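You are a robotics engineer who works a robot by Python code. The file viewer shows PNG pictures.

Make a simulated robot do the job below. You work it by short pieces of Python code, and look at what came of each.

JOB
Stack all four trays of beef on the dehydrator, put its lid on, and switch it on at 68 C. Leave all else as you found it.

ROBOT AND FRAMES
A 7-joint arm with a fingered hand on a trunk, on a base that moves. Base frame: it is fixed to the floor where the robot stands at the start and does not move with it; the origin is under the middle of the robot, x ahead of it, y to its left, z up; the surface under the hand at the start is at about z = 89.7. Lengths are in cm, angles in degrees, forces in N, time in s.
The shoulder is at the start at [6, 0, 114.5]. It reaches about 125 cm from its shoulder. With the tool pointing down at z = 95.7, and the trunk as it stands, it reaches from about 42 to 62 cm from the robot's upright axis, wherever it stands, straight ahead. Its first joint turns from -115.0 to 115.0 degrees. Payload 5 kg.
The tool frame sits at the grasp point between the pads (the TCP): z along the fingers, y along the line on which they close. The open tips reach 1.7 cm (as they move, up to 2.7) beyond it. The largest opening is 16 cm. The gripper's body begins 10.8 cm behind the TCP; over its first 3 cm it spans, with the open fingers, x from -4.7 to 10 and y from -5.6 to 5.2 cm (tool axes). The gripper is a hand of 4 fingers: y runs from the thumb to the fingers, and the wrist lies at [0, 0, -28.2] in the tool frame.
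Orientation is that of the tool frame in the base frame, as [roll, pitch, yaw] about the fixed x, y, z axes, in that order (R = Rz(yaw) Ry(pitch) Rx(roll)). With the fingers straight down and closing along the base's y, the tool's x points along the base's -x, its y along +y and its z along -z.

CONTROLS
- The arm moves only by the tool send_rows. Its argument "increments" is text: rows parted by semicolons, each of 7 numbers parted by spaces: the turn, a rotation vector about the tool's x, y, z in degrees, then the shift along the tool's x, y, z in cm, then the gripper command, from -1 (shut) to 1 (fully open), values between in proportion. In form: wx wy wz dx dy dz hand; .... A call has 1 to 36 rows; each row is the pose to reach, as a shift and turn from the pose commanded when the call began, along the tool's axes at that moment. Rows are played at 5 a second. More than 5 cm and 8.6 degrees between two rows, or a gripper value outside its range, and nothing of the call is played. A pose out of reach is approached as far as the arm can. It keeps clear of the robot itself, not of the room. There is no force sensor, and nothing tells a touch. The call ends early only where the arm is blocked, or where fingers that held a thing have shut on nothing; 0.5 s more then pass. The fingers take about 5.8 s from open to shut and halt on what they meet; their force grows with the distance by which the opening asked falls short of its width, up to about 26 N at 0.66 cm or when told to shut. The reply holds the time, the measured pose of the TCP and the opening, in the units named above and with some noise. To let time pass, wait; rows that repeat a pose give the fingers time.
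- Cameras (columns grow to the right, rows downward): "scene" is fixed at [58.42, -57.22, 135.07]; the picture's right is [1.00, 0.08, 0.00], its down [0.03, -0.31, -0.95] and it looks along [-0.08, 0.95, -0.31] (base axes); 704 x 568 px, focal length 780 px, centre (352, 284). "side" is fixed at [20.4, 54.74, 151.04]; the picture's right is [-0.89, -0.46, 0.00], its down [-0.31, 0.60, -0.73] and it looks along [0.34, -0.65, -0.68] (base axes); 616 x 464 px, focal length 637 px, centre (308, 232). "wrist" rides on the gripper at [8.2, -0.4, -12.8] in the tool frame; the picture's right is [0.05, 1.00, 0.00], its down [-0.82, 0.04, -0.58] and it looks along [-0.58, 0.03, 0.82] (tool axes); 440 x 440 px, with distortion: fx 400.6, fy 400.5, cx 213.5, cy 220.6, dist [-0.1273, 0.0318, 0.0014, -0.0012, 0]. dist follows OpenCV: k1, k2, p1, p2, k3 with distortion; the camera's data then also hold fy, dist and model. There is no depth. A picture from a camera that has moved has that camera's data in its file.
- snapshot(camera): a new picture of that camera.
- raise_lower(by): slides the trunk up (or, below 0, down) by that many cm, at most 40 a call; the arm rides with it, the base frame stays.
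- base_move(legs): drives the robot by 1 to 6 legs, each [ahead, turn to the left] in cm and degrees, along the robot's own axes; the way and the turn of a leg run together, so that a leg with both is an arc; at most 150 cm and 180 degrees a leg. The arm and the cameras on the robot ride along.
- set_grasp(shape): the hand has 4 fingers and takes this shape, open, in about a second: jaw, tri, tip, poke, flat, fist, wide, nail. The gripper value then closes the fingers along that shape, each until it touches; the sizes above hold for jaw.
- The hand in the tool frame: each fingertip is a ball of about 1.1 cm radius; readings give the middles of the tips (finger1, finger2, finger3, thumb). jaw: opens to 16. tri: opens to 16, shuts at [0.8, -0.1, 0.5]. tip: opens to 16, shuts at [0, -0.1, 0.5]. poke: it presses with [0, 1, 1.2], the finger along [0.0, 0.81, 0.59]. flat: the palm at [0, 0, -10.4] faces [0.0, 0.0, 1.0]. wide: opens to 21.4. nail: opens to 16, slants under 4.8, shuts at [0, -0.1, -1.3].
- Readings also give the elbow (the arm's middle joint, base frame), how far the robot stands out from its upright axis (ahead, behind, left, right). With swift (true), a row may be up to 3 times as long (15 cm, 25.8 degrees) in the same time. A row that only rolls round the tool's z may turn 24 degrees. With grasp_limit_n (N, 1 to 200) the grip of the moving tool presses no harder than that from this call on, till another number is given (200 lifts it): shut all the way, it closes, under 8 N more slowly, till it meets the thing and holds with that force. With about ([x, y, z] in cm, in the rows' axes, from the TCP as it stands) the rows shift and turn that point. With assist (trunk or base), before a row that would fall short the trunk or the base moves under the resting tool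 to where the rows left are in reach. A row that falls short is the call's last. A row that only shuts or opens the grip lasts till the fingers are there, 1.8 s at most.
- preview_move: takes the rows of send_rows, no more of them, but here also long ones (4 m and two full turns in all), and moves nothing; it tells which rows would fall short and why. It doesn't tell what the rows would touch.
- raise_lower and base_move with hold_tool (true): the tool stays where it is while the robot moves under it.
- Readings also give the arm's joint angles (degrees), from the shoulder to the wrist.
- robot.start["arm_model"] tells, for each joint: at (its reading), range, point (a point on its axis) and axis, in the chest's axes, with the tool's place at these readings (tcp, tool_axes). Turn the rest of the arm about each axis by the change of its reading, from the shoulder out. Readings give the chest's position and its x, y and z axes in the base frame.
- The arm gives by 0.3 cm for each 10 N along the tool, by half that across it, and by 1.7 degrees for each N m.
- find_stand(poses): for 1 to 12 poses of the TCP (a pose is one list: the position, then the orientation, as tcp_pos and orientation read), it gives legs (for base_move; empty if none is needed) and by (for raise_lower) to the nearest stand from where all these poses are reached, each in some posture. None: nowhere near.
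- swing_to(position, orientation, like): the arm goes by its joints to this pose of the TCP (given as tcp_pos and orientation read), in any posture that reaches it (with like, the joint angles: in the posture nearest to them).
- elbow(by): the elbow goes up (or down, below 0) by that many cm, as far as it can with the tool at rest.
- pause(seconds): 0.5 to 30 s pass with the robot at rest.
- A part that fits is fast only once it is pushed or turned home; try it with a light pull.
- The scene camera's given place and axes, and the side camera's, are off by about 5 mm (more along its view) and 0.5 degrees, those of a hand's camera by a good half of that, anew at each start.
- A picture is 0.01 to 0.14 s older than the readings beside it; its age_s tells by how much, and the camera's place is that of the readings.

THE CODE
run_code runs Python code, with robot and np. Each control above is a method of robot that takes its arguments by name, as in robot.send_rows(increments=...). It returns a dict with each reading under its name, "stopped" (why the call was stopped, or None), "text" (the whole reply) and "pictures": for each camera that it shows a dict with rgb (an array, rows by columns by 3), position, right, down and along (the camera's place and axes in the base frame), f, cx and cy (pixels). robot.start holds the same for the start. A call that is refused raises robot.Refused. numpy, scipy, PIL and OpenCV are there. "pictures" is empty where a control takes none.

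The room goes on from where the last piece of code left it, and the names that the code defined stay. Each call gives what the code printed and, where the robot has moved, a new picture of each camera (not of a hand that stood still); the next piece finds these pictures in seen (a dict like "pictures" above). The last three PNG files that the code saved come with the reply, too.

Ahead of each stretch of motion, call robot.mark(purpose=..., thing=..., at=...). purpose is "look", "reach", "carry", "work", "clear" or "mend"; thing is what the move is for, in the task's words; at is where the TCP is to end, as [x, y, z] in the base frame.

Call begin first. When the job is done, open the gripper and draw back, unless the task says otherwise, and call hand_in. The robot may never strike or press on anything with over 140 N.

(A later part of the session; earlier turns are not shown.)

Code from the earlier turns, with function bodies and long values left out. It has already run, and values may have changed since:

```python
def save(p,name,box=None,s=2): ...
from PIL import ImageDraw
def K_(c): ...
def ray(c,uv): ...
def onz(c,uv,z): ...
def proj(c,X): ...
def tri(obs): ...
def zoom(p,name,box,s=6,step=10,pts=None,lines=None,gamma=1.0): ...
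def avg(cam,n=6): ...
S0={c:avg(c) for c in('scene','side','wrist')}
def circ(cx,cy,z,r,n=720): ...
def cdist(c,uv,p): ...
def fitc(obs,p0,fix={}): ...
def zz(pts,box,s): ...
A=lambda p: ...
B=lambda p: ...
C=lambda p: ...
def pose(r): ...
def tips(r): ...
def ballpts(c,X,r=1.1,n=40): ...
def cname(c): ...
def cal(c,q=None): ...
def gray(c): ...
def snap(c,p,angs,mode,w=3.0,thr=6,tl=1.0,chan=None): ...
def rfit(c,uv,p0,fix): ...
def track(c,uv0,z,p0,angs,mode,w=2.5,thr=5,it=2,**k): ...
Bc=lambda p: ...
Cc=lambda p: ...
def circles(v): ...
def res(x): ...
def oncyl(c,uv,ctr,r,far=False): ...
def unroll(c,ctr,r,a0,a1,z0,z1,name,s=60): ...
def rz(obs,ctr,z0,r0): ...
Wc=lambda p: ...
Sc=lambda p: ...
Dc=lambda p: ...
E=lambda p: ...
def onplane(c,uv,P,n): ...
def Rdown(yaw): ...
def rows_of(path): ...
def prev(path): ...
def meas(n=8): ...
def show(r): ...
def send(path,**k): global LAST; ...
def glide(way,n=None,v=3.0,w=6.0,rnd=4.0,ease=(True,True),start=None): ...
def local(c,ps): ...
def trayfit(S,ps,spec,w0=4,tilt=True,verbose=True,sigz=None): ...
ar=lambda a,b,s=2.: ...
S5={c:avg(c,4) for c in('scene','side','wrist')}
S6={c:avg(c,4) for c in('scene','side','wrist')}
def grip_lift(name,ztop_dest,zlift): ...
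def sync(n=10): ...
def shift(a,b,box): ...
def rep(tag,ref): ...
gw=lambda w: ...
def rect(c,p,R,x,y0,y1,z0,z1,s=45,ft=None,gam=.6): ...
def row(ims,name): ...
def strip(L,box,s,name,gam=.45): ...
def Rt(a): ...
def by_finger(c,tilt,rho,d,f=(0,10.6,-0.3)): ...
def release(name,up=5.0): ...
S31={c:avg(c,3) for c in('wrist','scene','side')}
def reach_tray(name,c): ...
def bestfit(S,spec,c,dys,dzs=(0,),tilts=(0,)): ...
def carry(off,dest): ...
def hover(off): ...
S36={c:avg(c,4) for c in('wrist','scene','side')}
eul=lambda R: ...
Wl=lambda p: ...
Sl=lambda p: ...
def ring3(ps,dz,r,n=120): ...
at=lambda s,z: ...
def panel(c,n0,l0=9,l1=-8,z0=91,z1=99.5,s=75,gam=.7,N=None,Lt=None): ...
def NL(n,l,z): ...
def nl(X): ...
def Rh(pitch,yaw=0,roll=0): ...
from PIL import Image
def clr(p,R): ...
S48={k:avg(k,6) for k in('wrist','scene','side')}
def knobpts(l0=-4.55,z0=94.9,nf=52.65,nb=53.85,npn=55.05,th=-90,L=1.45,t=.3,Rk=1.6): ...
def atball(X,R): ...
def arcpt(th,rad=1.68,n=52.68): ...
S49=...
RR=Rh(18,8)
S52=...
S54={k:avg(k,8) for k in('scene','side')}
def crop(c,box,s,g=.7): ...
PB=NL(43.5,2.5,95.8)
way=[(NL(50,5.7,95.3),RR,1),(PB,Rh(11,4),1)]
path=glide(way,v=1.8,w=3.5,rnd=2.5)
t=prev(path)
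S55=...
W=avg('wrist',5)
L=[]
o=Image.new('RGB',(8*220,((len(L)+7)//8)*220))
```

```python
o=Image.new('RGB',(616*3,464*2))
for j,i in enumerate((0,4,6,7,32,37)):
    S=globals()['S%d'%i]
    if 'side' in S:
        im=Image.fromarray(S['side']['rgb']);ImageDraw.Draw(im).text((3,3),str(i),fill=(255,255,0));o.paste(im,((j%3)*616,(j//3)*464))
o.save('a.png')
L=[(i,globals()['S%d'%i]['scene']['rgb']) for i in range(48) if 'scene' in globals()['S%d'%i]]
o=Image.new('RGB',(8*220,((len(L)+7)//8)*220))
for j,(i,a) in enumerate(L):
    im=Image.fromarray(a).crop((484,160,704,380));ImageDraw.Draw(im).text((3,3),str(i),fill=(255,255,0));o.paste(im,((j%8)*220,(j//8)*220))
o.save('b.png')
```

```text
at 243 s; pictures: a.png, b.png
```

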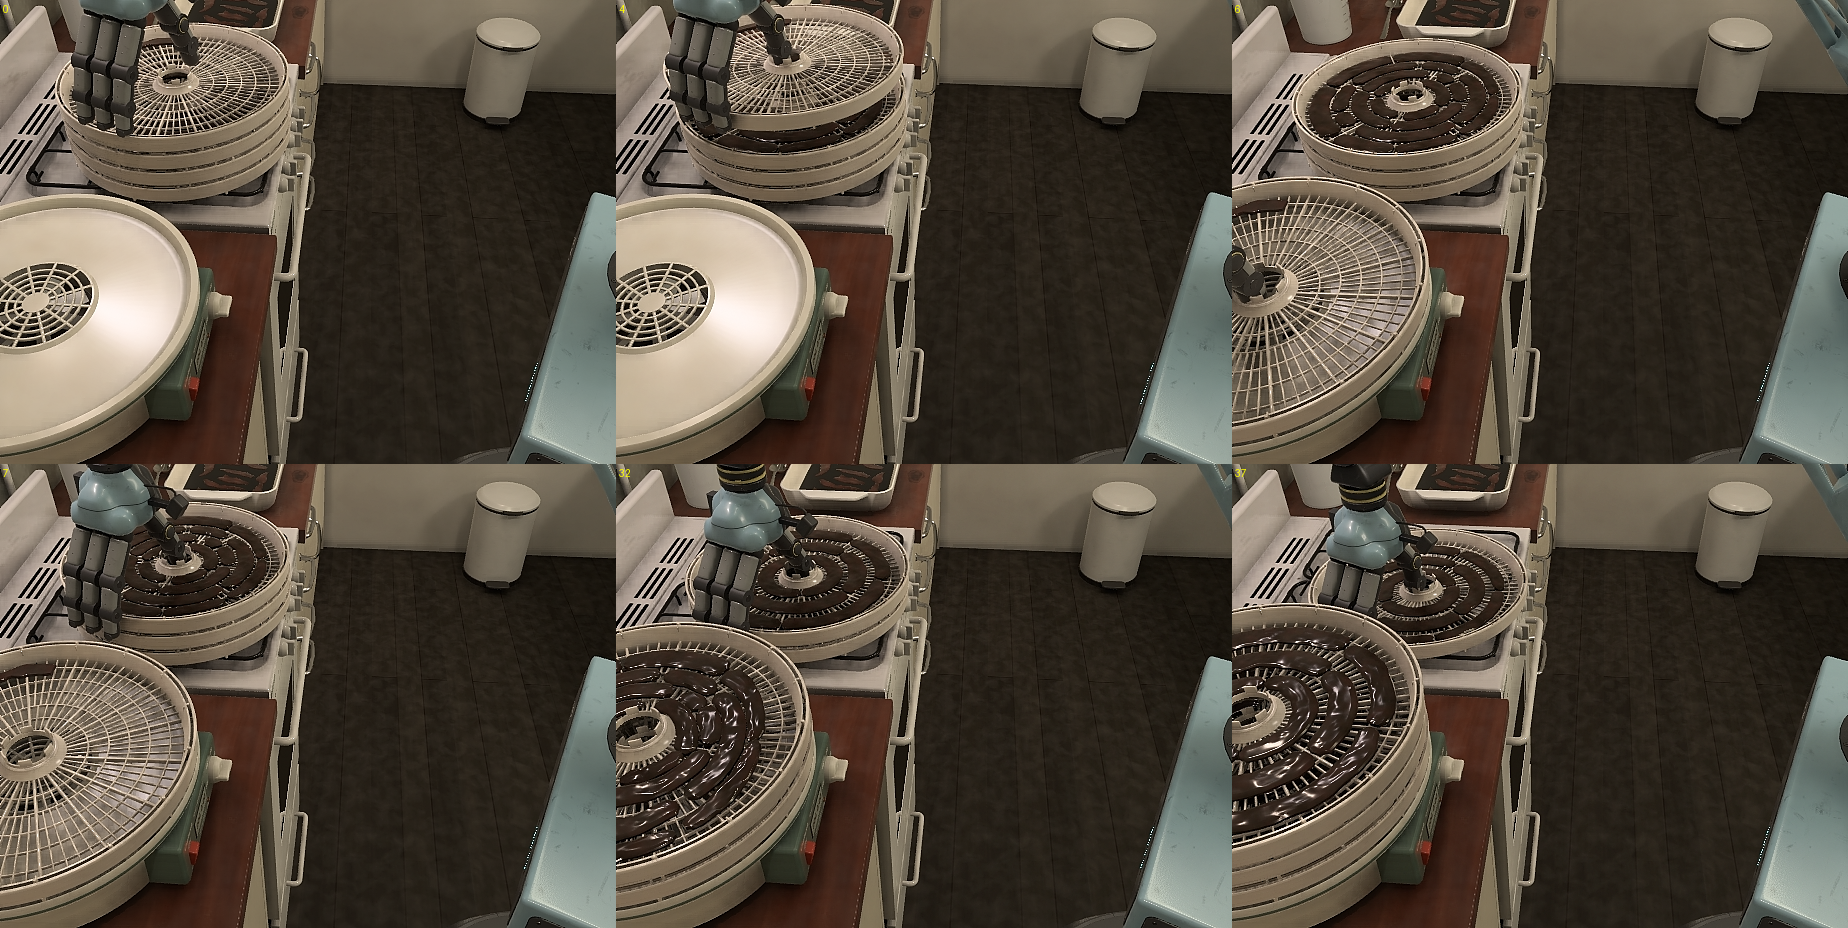

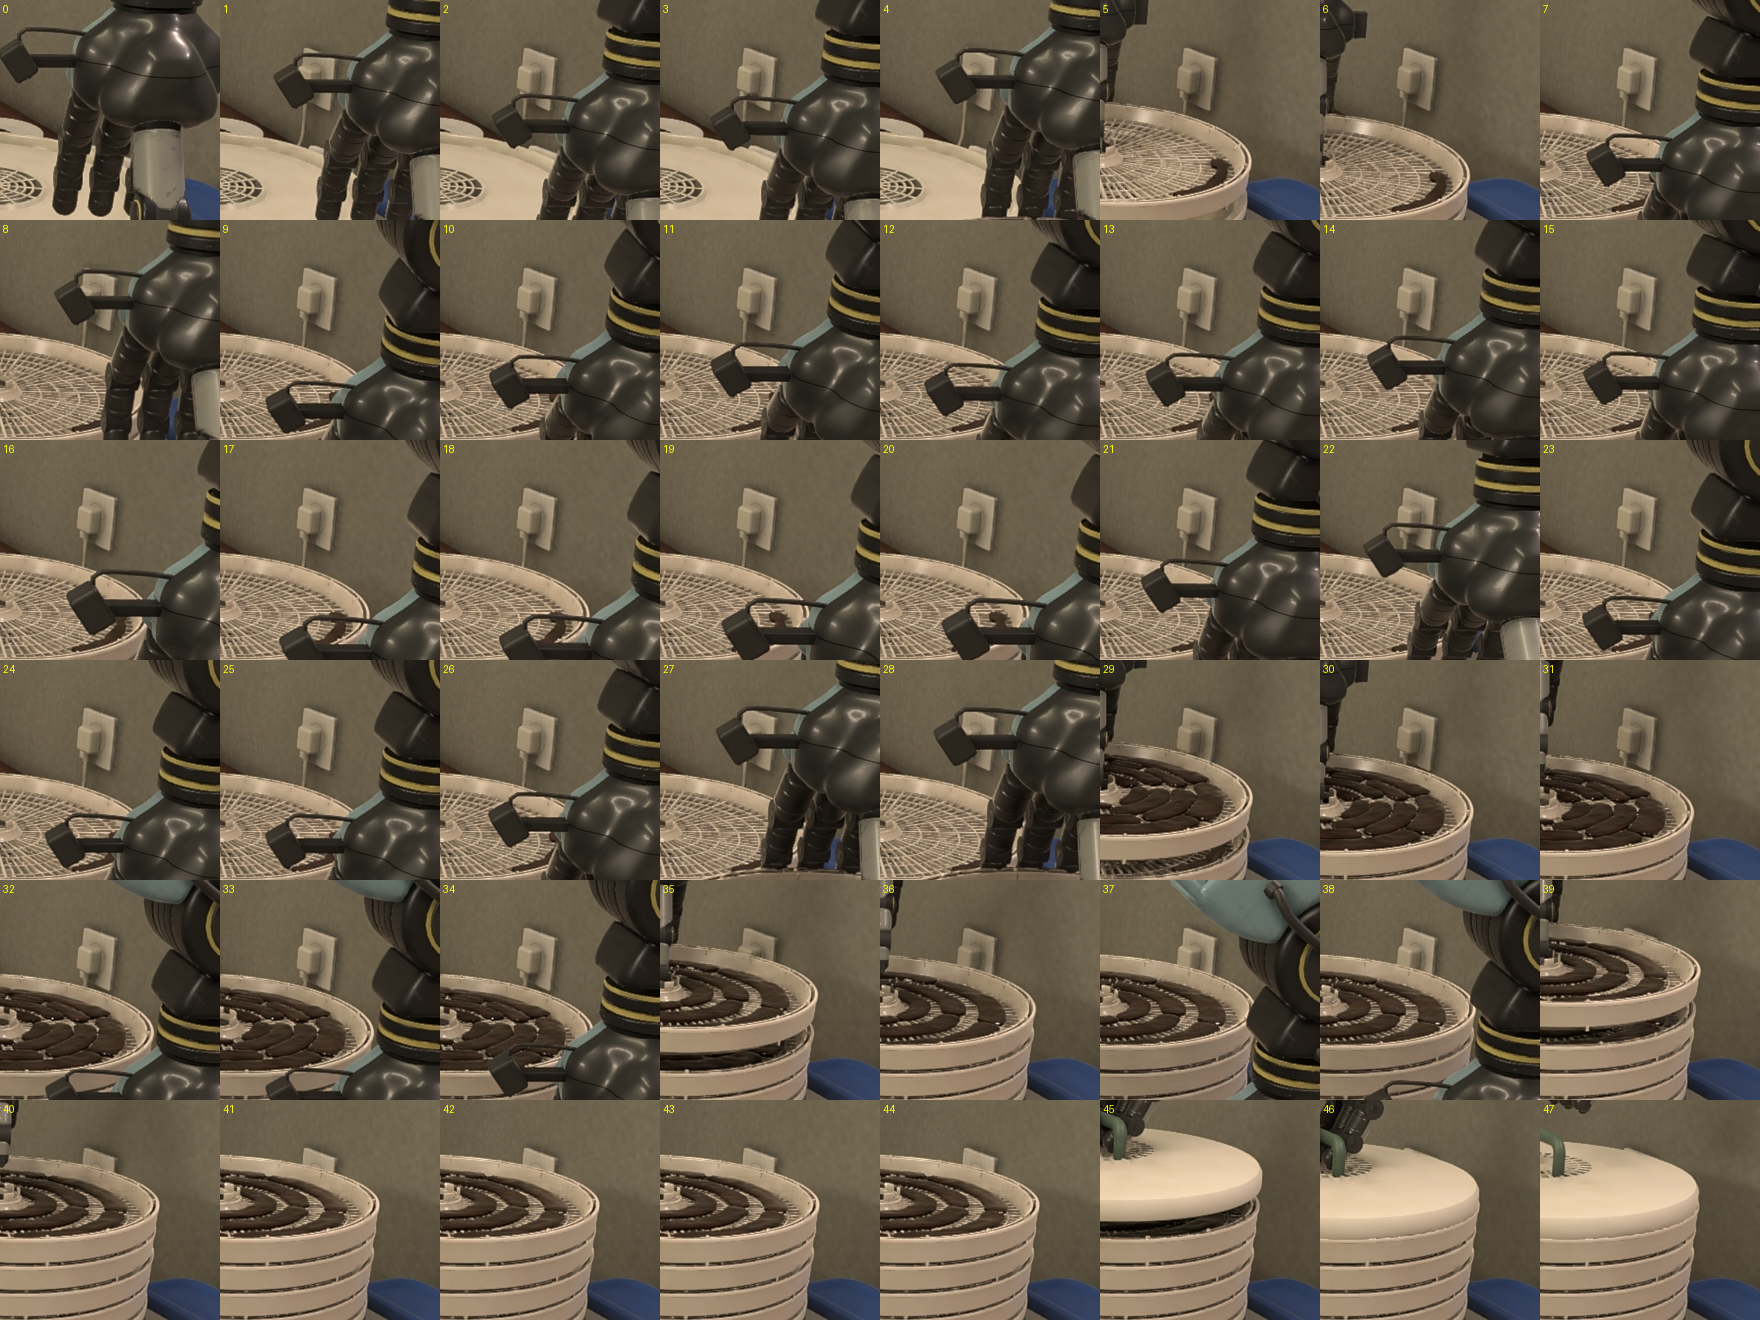

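```python
A=np.mean([globals()['S%d'%i]['scene']['rgb'] for i in (5,6,9,10,11,12,13,14,15,16,17,18,19,20,21,23,24,25)],0)
A=np.clip((A-50)*1.9,0,255).astype(np.uint8)
zoom(A,'a.png',(545,200,620,285),12,10)
o=Image.new('RGB',(1500,1200))
for j,i in enumerate((5,6,30,31,36,40)):
    a=globals()['S%d'%i]['wrist']['rgb'];a=(255*(a/255.)**.6).astype(np.uint8)
    im=Image.fromarray(a).crop((240,120,440,360+0)) if i>30 else Image.fromarray(a).crop((240,200,440,440))
    o.paste(im.resize((500,600),Image.BICUBIC),((j%3)*500,(j//3)*600))
o.save('b.png')
sc=avg('scene',10);zoom(sc,'c.png',(305,170,660,490),4,20,gamma=.9)
```

```text
at 246 s; pictures: a.png, b.png, c.png
```

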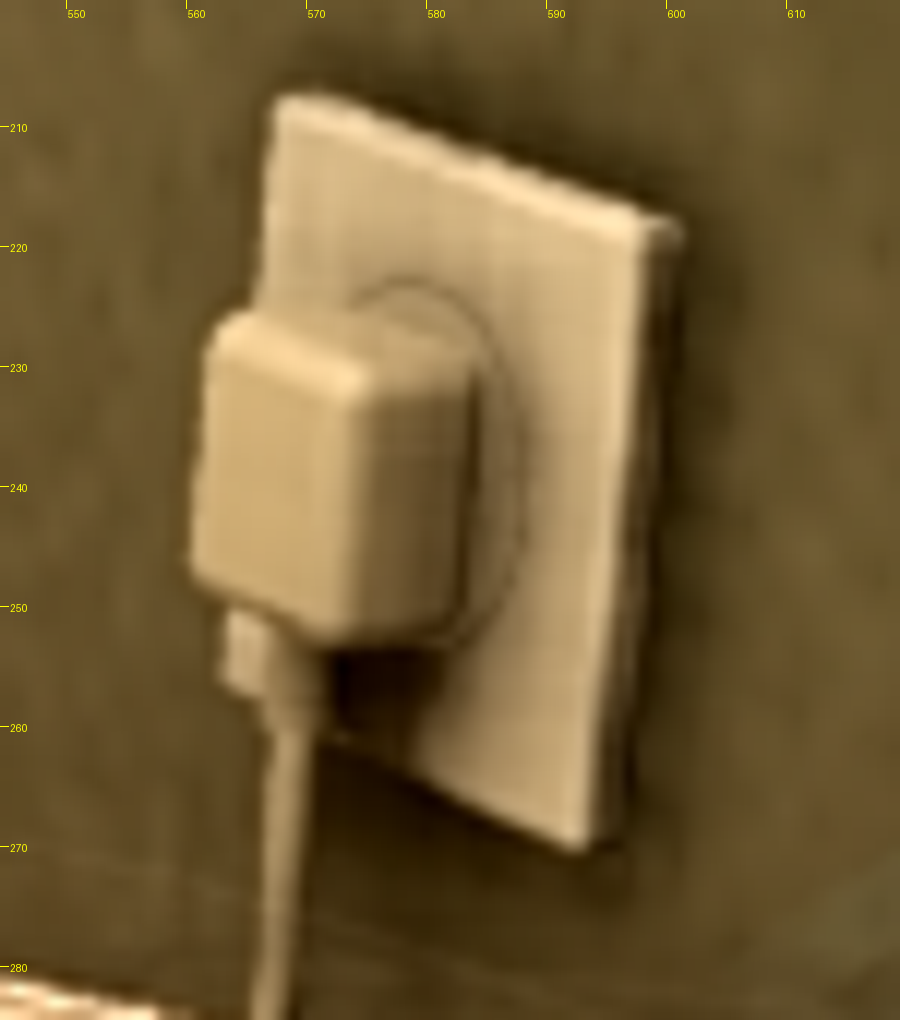

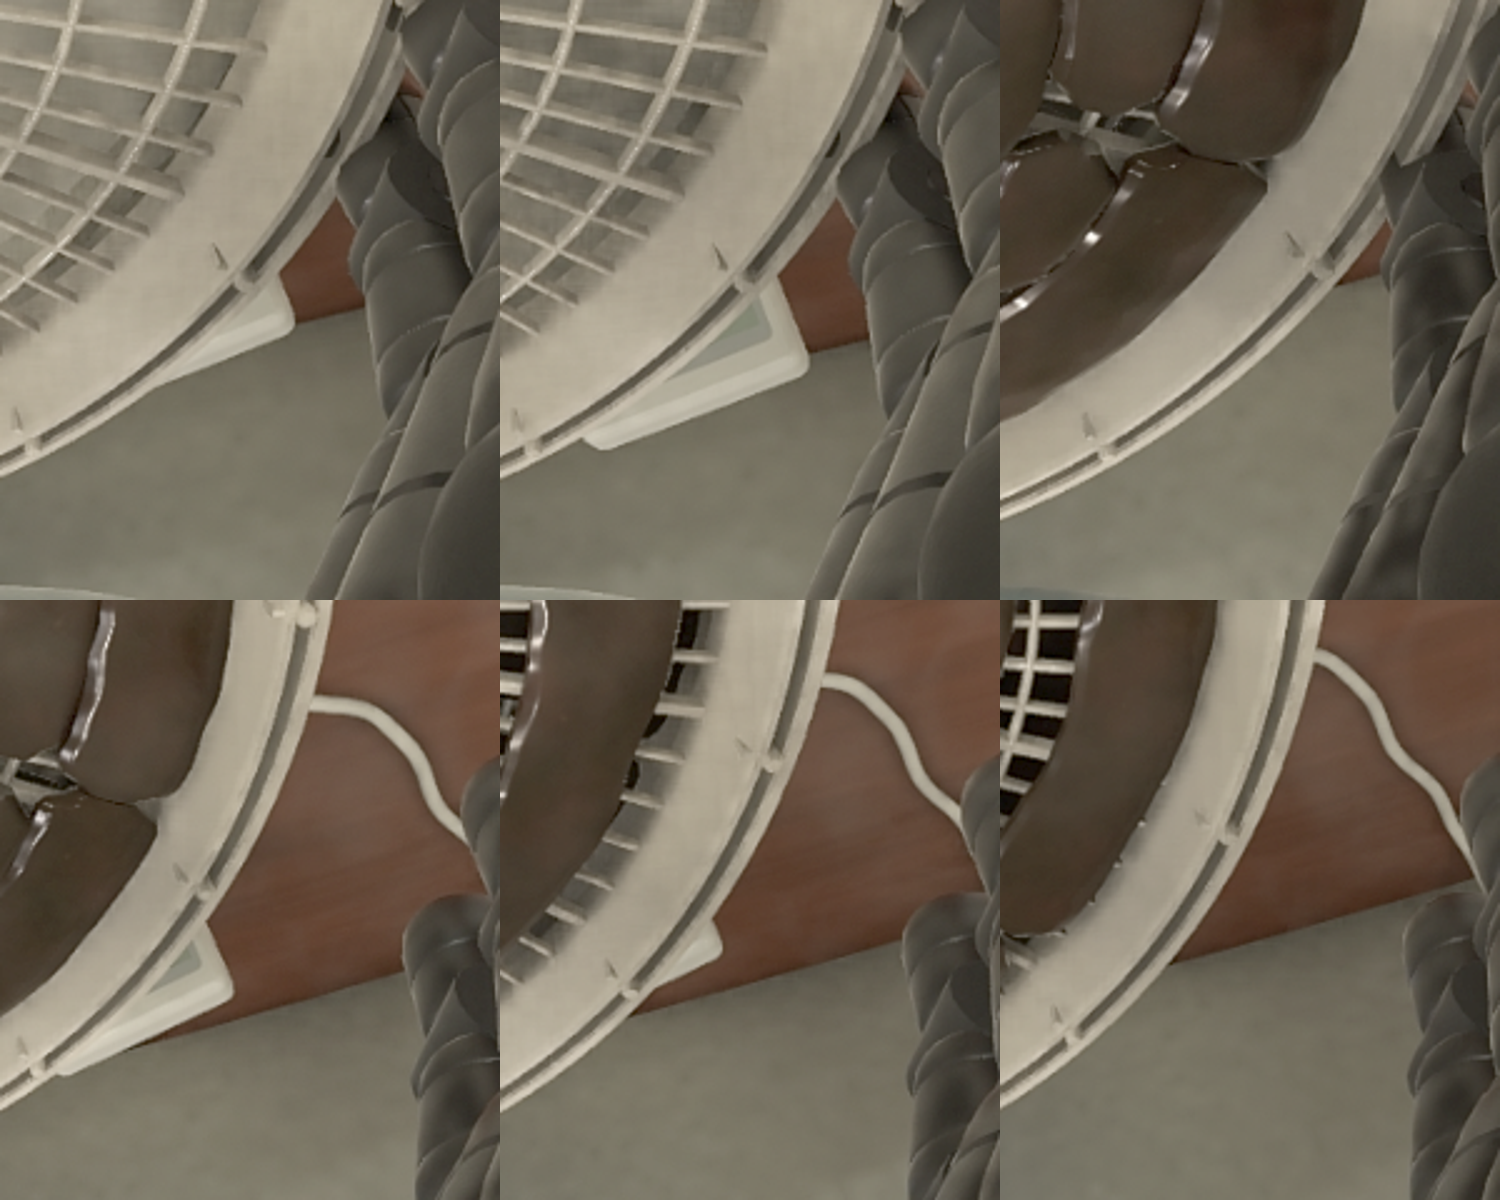

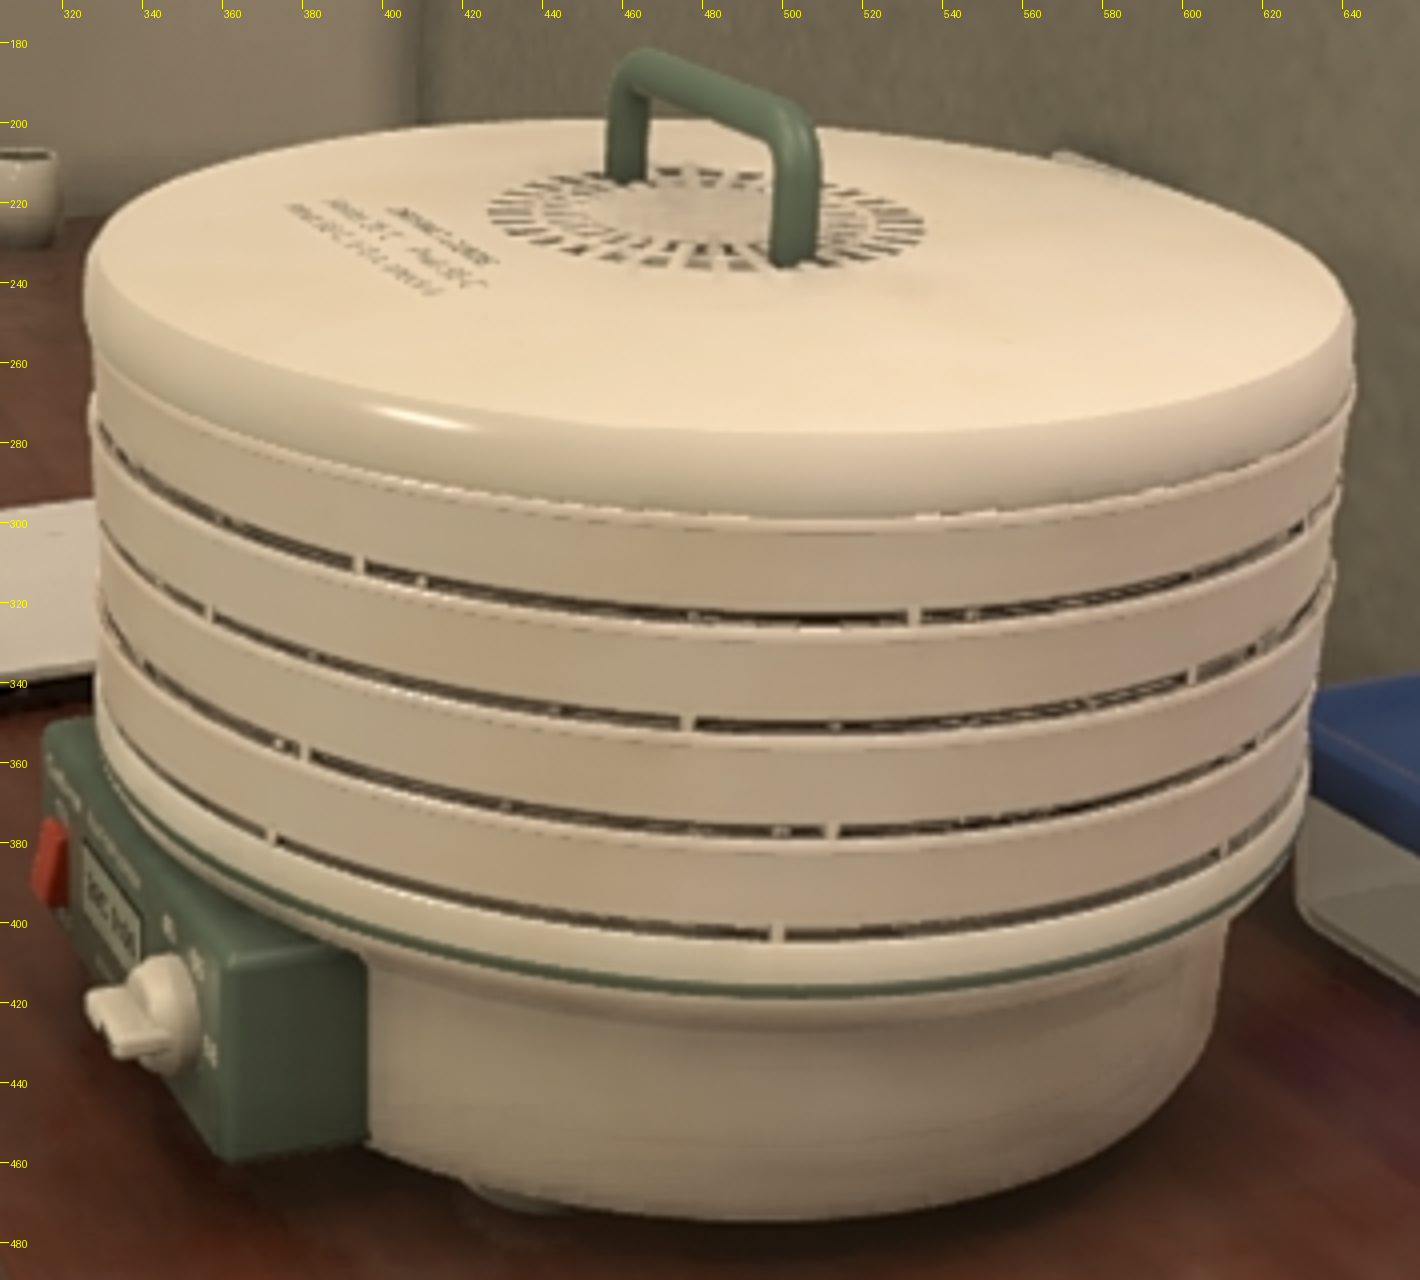

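```python
o=Image.new('RGB',(960,3*390))
for j in range(3):
    r=robot.pause(seconds=30 if j else 15)
    W=avg('wrist',3);print(r['time_s'],W['rgb'][112:116,295:299].mean((0,1)))
    o.paste(crop(W,(120,10,440,140),3,.8),(0,j*390))
o.save('a.png')
```

```text
263.0 [60.375  33.1875 12.5   ]
293.3 [61.5625 33.8125 12.6875]
323.7 [62.     34.3125 12.8125]
at 324 s; pictures: scene, wrist, side, a.png
```

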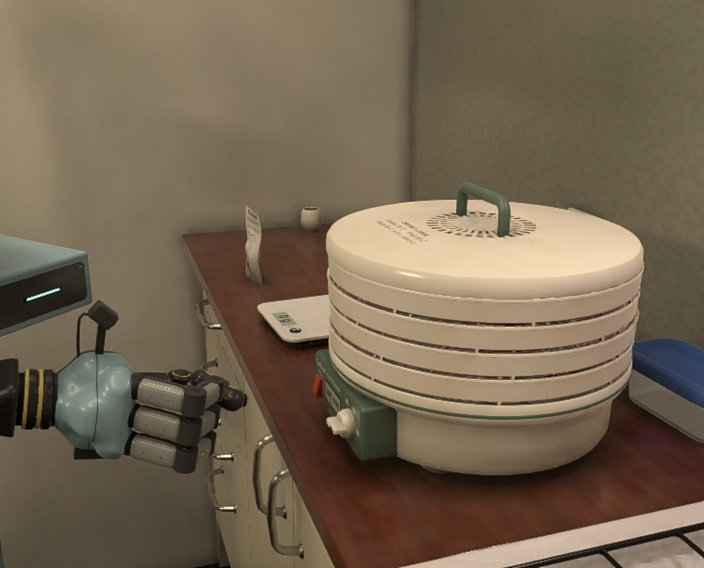

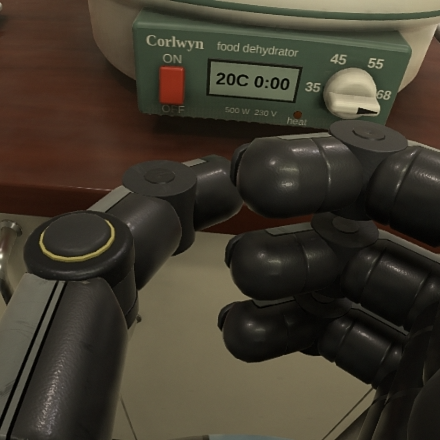

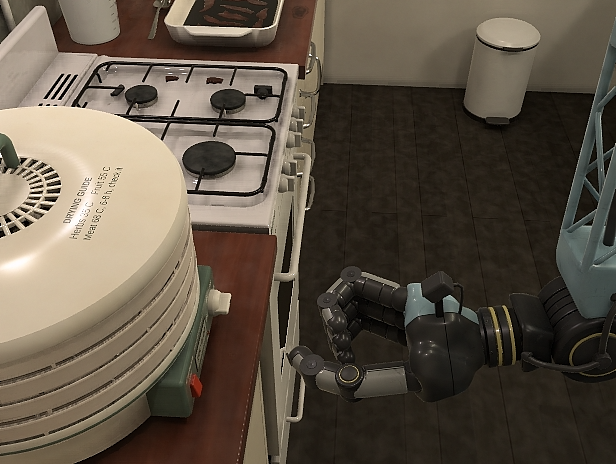

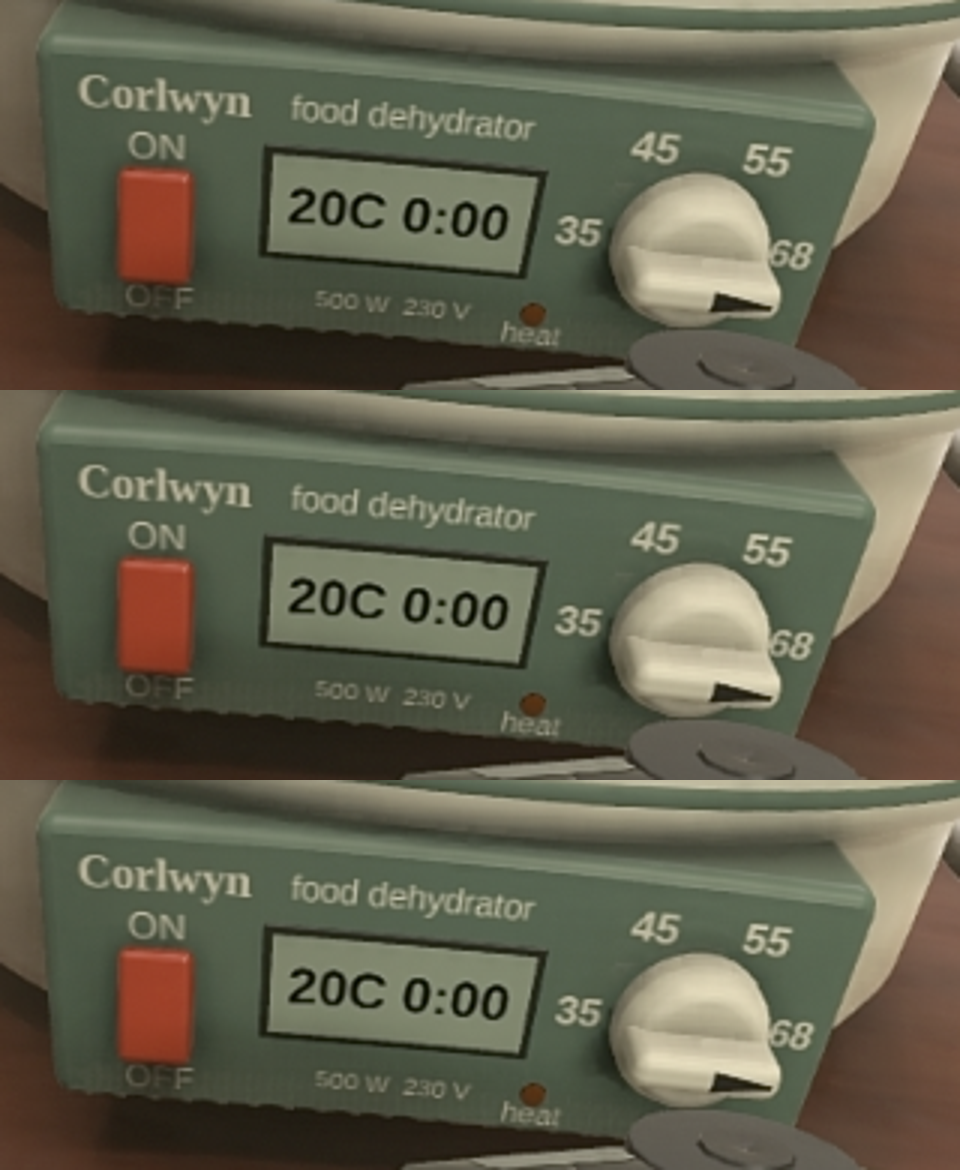

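```python
S56={k:avg(k,10) for k in('scene','side','wrist')}
o=Image.new('RGB',(1500,1200))
for i,S in enumerate((S52,S54,S56)):
    o.paste(crop(S['side'],(183,370,208,400),20,.6),(i*500,0))
    o.paste(crop(S['scene'],(305,370,330,400),20,.55),(i*500,600))
o.save('a.png')
o=Image.new('RGB',(1200,720))
o.paste(crop(S48['wrist'],(65,25,115,85),12,.7),(0,0));o.paste(crop(S56['wrist'],(147,55,197,115),12,.7),(600,0));o.save('b.png')
```

```text
at 329 s; pictures: a.png, b.png
```

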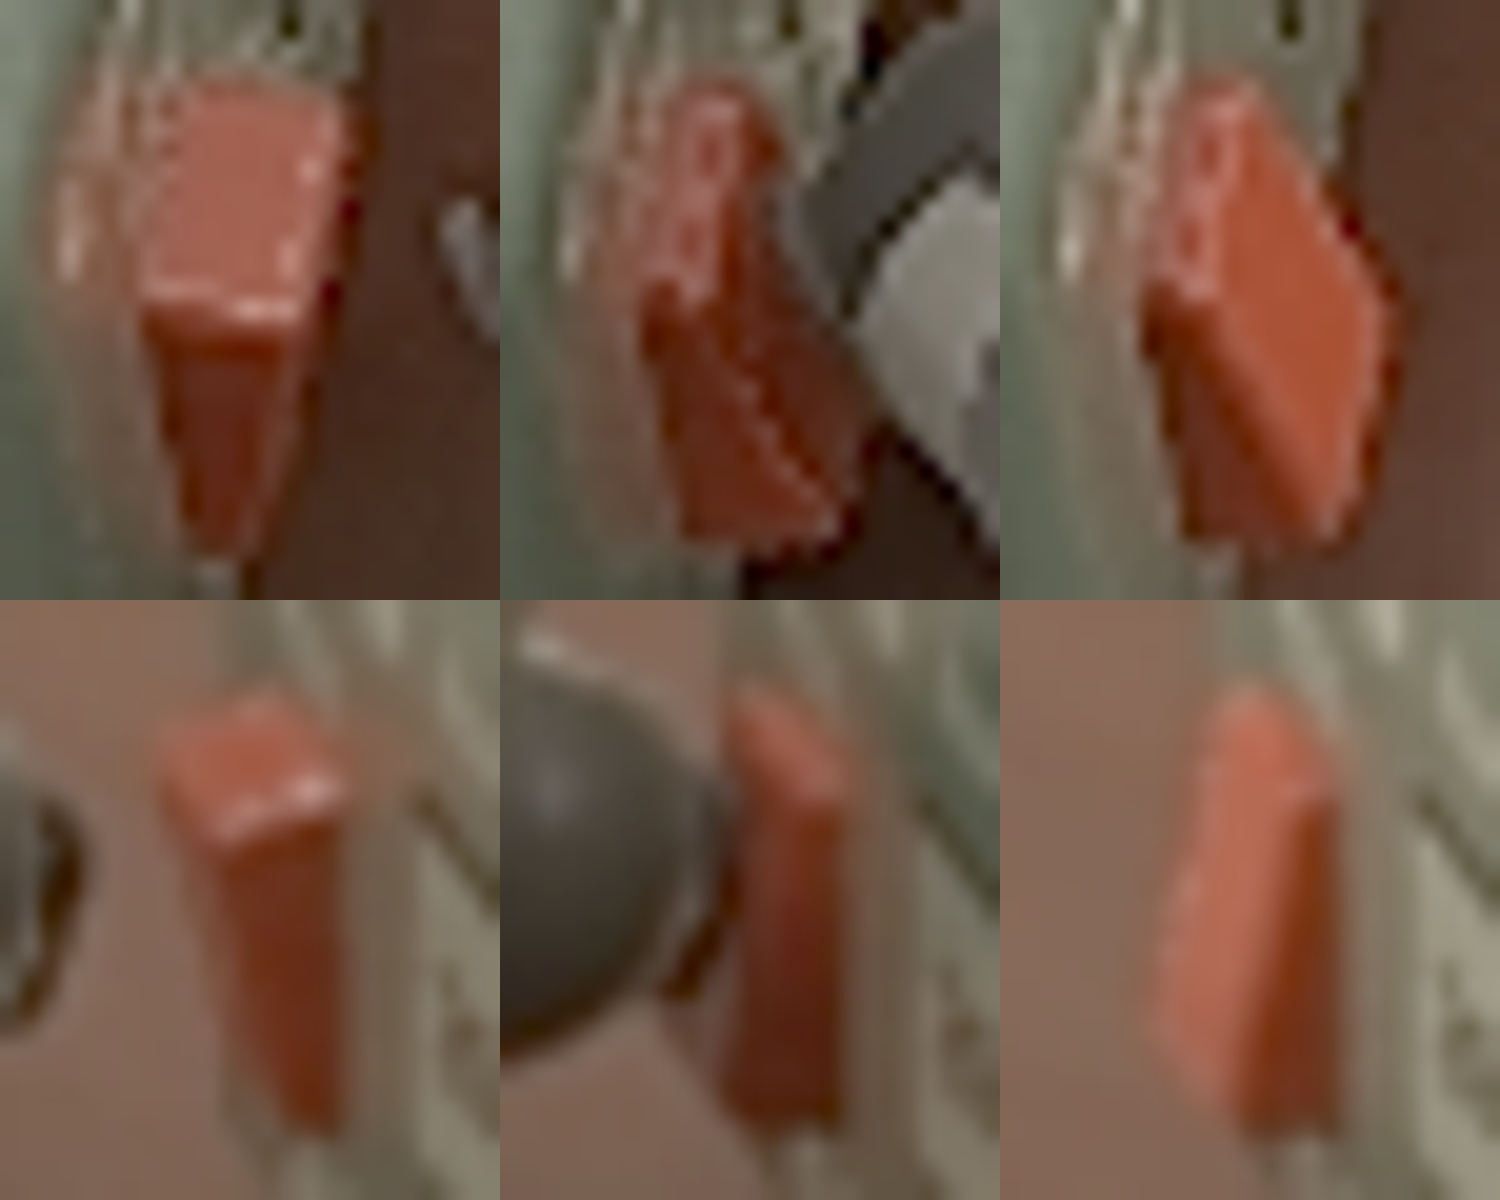

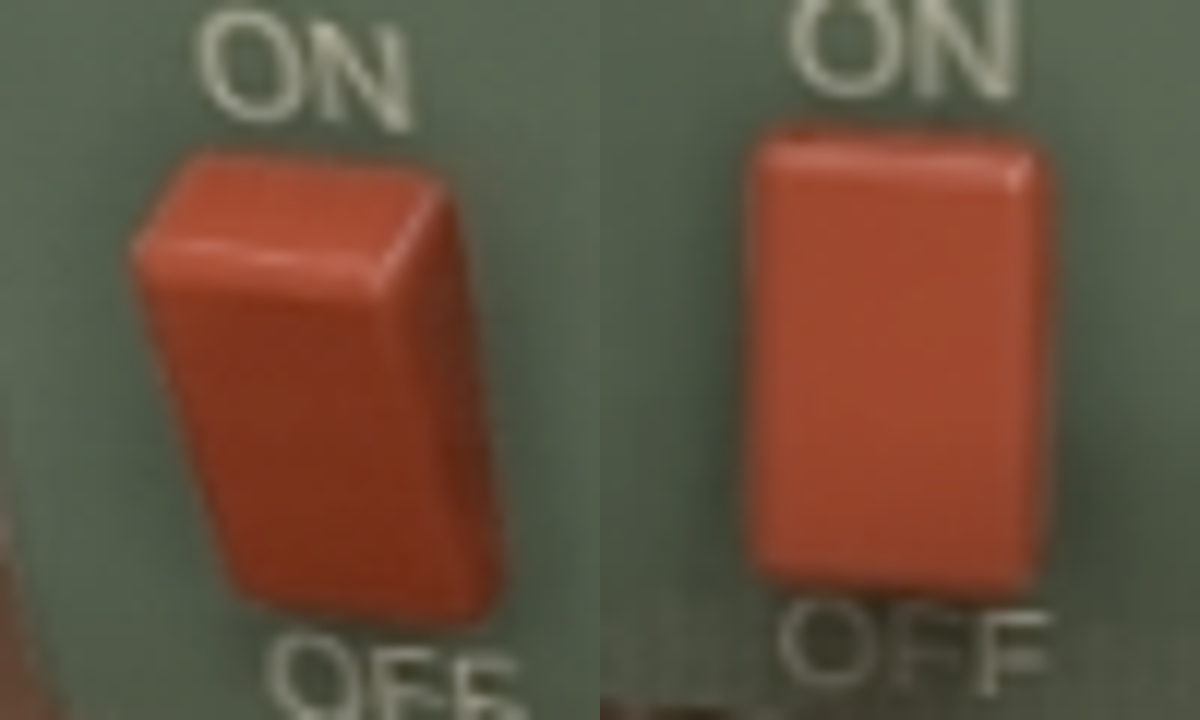

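```python
o=Image.new('RGB',(1440,1200))
o.paste(crop(S49['wrist'],(0,20,240,170),6,.7),(0,0))
o.paste(crop(S56['wrist'],(277,99,317,129),10,.7),(0,900));o.paste(crop(S48['wrist'],(199,78,239,108),10,.7),(400,900));o.paste(crop(S49['wrist'],(160,125,200,155),10,.7),(800,900))
o.save('a.png')
A=np.mean([globals()['S%d'%i]['side']['rgb'] for i in (0,1,2,3)],0).astype(np.uint8)
zoom(A,'b.png',(0,185,260,464),4.5,20,gamma=1.1)
A=np.mean([globals()['S%d'%i]['scene']['rgb'] for i in (2,3)],0).astype(np.uint8)
zoom(A,'c.png',(300,200,660,480),4,20,gamma=1.1)
def w2(i,x,y,j):  # position in the earlier montage -> pixel
    return np.array([240+(x-(j%3)*500)/2.5,(120 if i>30 else 200)+(y-(j//3)*600)/2.5])
X,e=tri([(cal(S5['wrist']),w2(5,294,325,0)),(cal(S6['wrist']),w2(6,808,370,1)),(cal(S31['wrist']),w2(31,233,992,3)),(cal(S36['wrist']),w2(36,722,950,4))]);print(np.round(nl(X),1),e)
for i,x,y,j in((6,808,370,1),(6,600,448,1),(6,770,278,1),(31,233,992,3),(31,60,1074,3)):
    print(i,[np.round(nl(onz(cal(globals()['S%d'%i]['wrist']),w2(i,x,y,j),z)),1) for z in(92,96,100)])
for i,x,y,j in((31,312,702,3),(31,410,750,3),(31,462,835,3),(40,1475,870,5)):
    print('cord',i,np.round(nl(onz(cal(globals()['S%d'%i]['wrist']),w2(i,x,y,j),90.4)),1))
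```

```text
[[95.1 14.4 97.4]] [array([-1.1, -0.2]), array([0.4, 0.4]), array([ 0.4, -0.5]), array([0.2, 0.3])]
6 [array([[103. ,  15.1,  92. ]]), array([[97.1, 14.6, 96. ]]), array([[ 91.2,  14.1, 100. ]])]
6 [array([[105.2,   6.2,  92. ]]), array([[98.9,  7.2, 96. ]]), array([[ 92.6,   8.2, 100. ]])]
6 [array([[97.1, 14.4, 92. ]]), array([[92.2, 14. , 96. ]]), array([[ 87.3,  13.6, 100. ]])]
31 [array([[101.,  15.,  92.]]), array([[96.7, 14.5, 96. ]]), array([[ 92.4,  14.1, 100. ]])]
31 [array([[103.1,   6.5,  92. ]]), array([[98.6,  7.1, 96. ]]), array([[ 94. ,   7.8, 100. ]])]
cord 31 [[88.8 20.5 90.4]]
cord 31 [[92.3 24.1 90.4]]
cord 31 [[97.4 26.1 90.4]]
cord 40 [[104.   28.5  90.4]]
at 329 s; pictures: a.png, b.png, c.png
```

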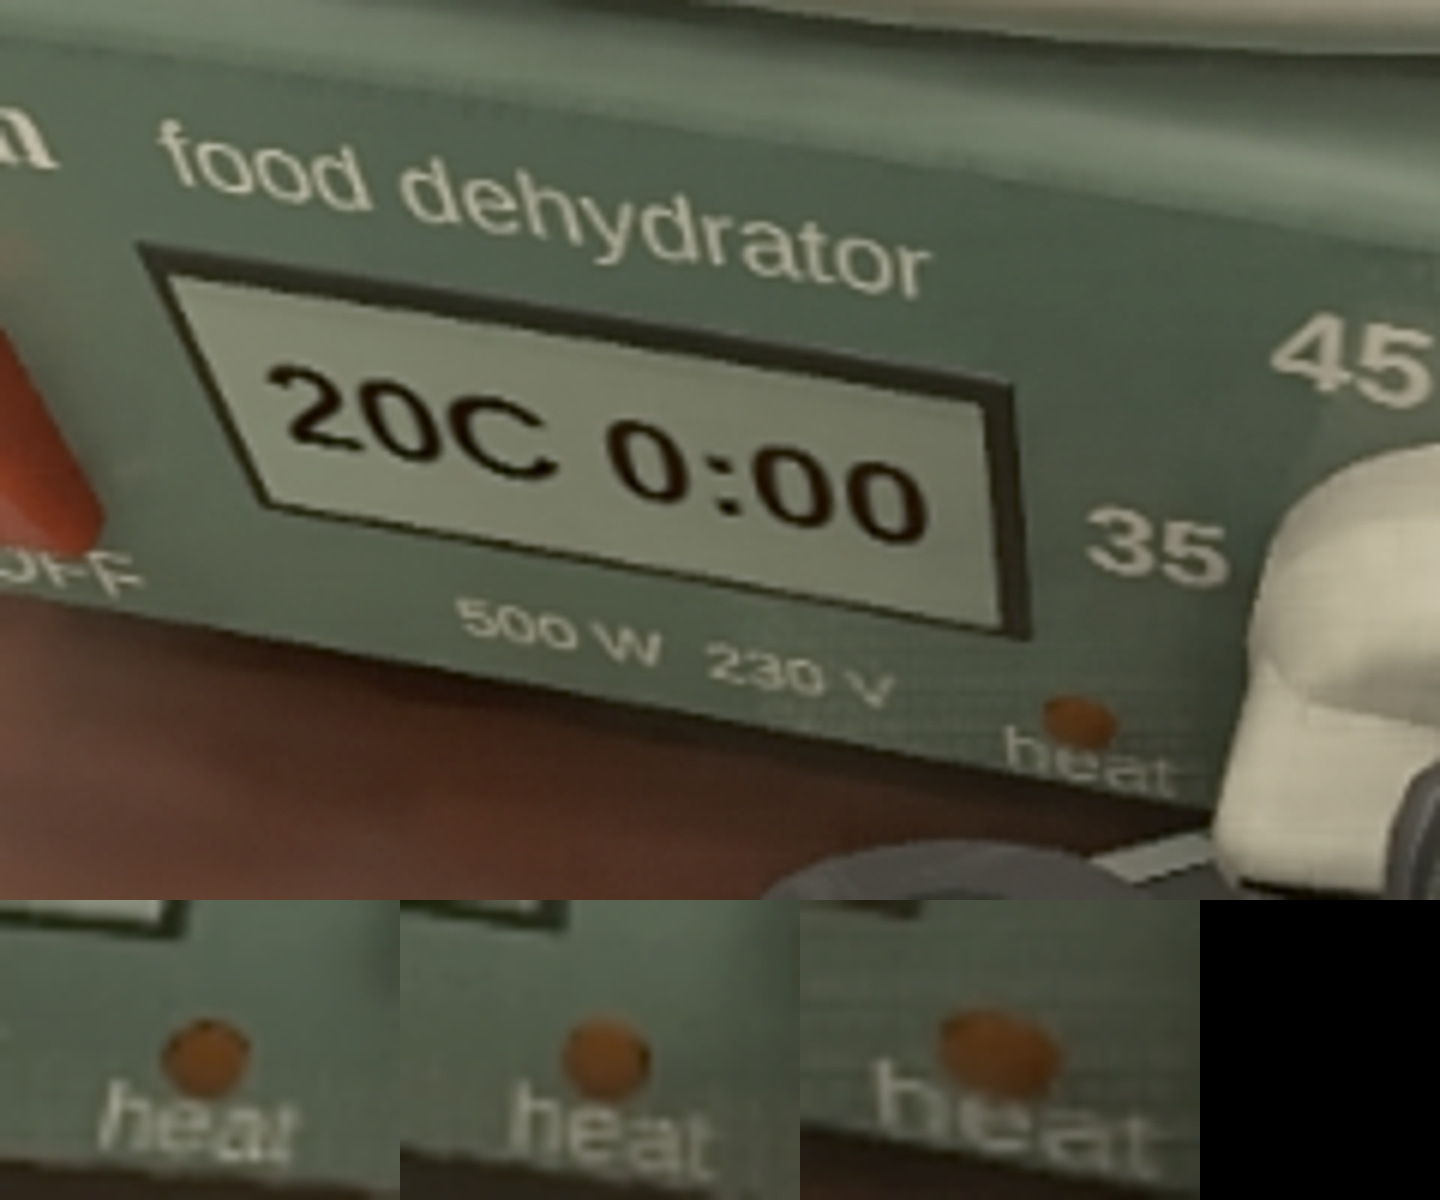

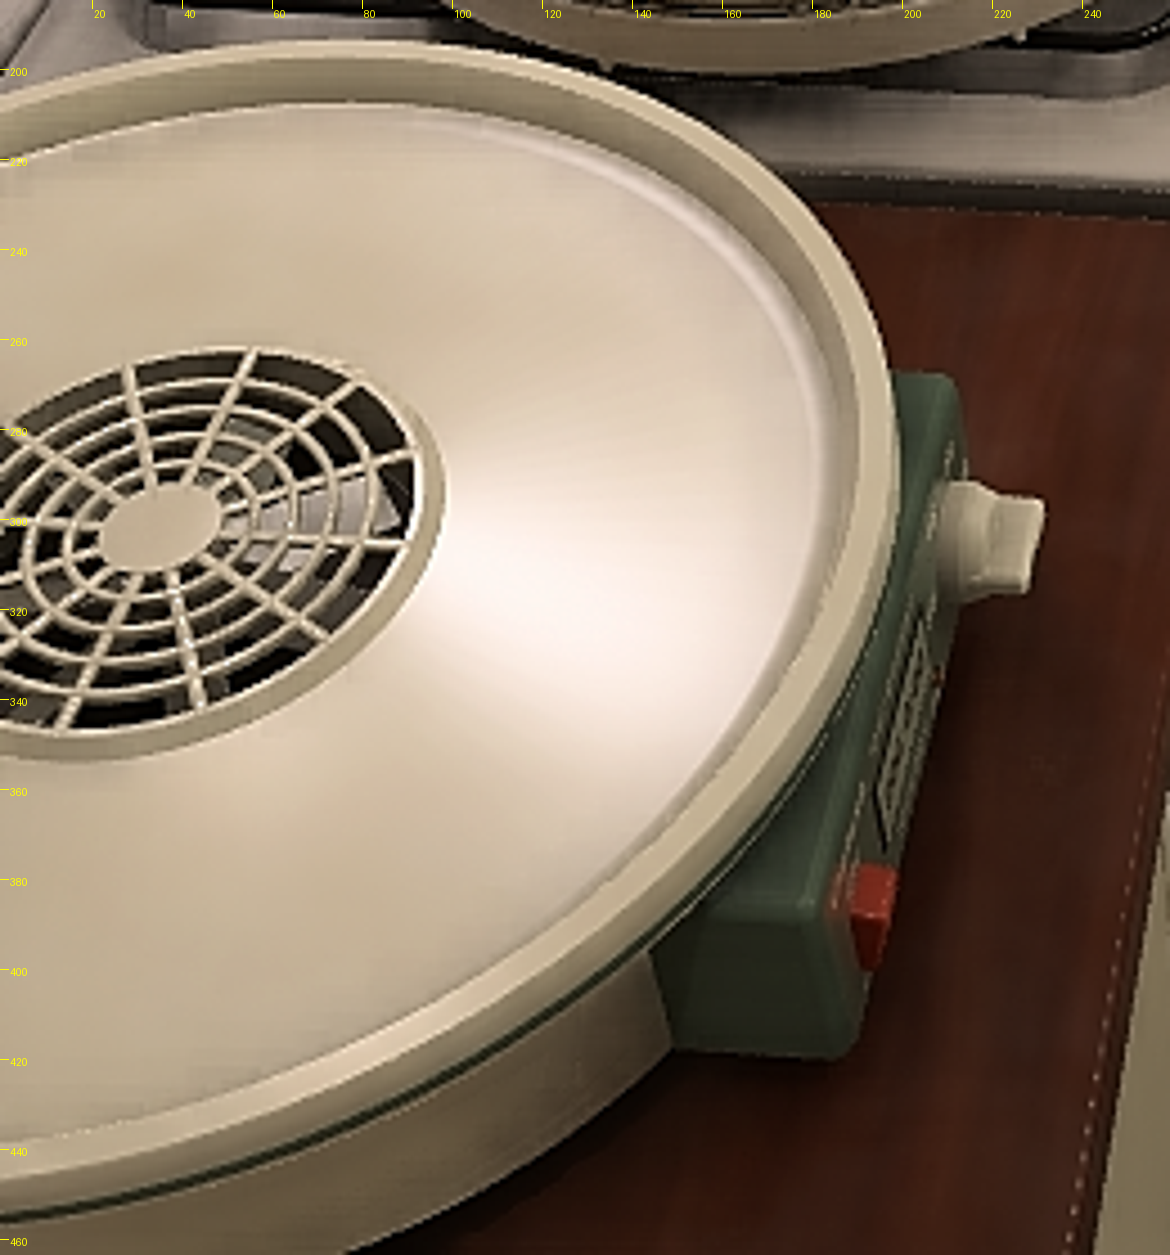

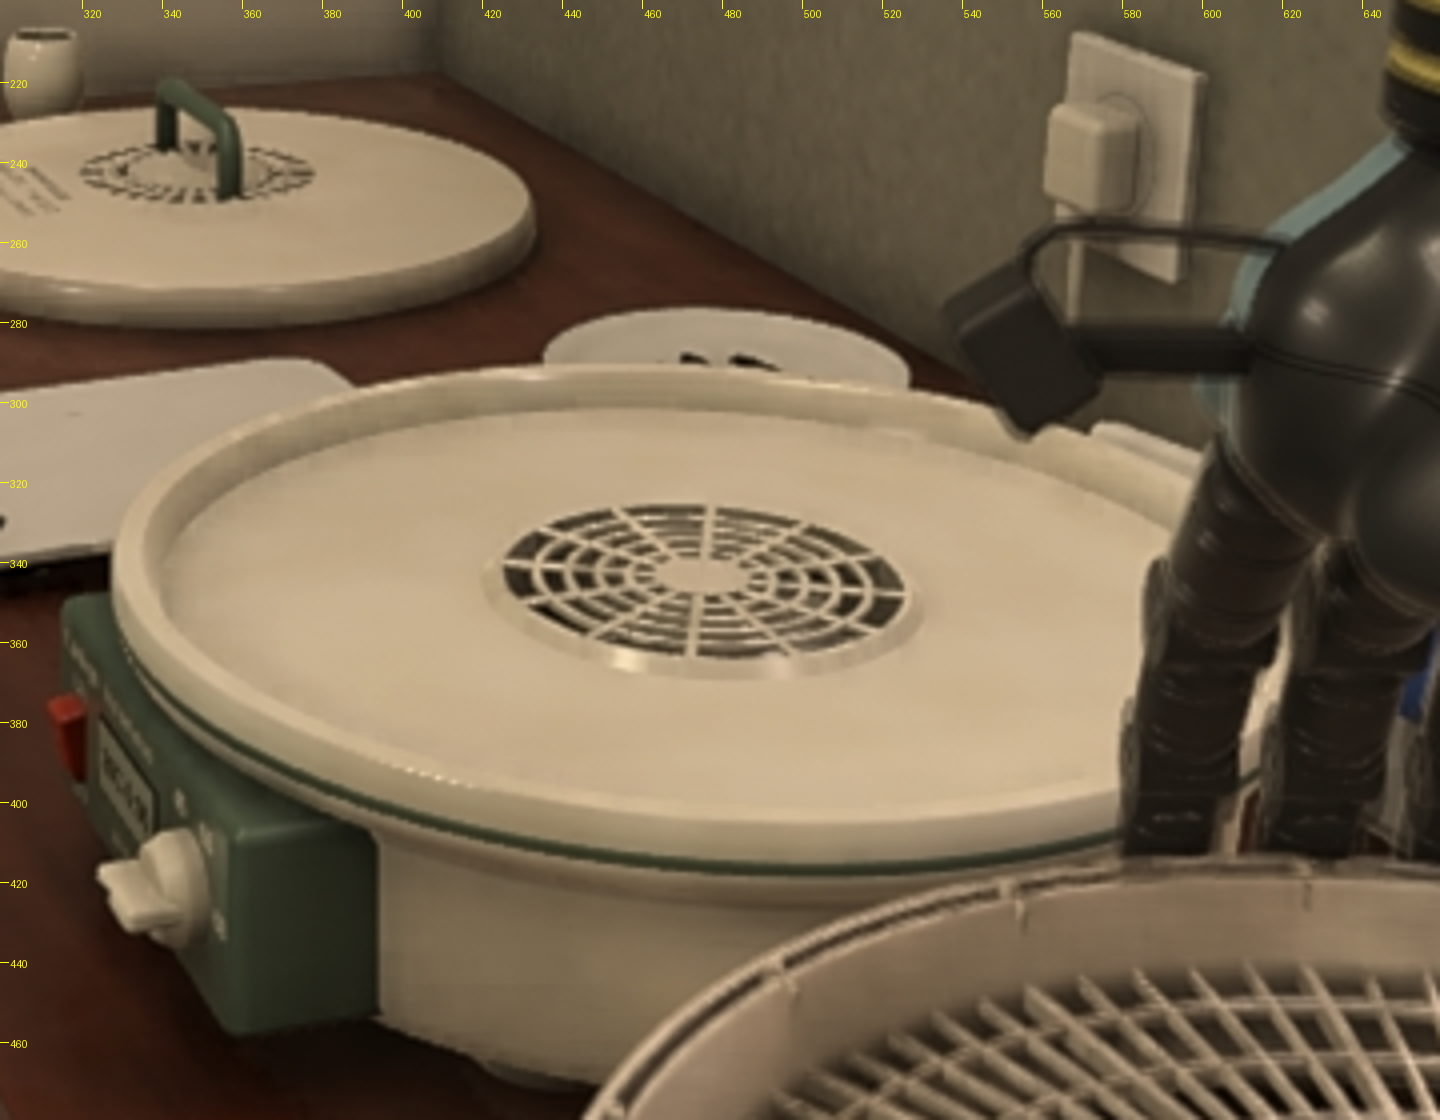

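```python
def stackpics(cam,n): return np.array([robot.snapshot(camera=cam)['pictures'][cam]['rgb'] for i in range(n)]).astype(float)
out=[]
for cam in('scene','side'):
    A=stackpics(cam,12);A/=A.mean((1,2,3),keepdims=True)/A.mean()
    sdv=A.mean(3).std(0)
    B=S52[cam]['rgb'].astype(float);M=A.mean(0);B*=np.median(M/np.maximum(B,1))
    out.append((np.clip(sdv*40,0,255).astype(np.uint8),np.clip(np.abs(M-B)*8,0,255).astype(np.uint8)))
o=Image.new('RGB',(1408,568+464))
o.paste(Image.fromarray(out[0][0]),(0,0));o.paste(Image.fromarray(out[0][1]),(704,0));o.paste(Image.fromarray(out[1][0]),(0,568));o.paste(Image.fromarray(out[1][1]),(704,568));o.save('a.png')
o=Image.new('RGB',(1440,1360))
o.paste(crop(S56['scene'],(315,220,365,390),8,.9),(0,0));o.paste(crop(S56['scene'],(605,230,655,400),8,.9),(400,0));o.paste(crop(S56['side'],(130,200,210,370),8,.9),(800,0));o.save('b.png')
zoom(S0['side'],'c.png',(50,20,310,215),5,20,gamma=.9)
```

```text
at 334 s; pictures: a.png, b.png, c.png
```

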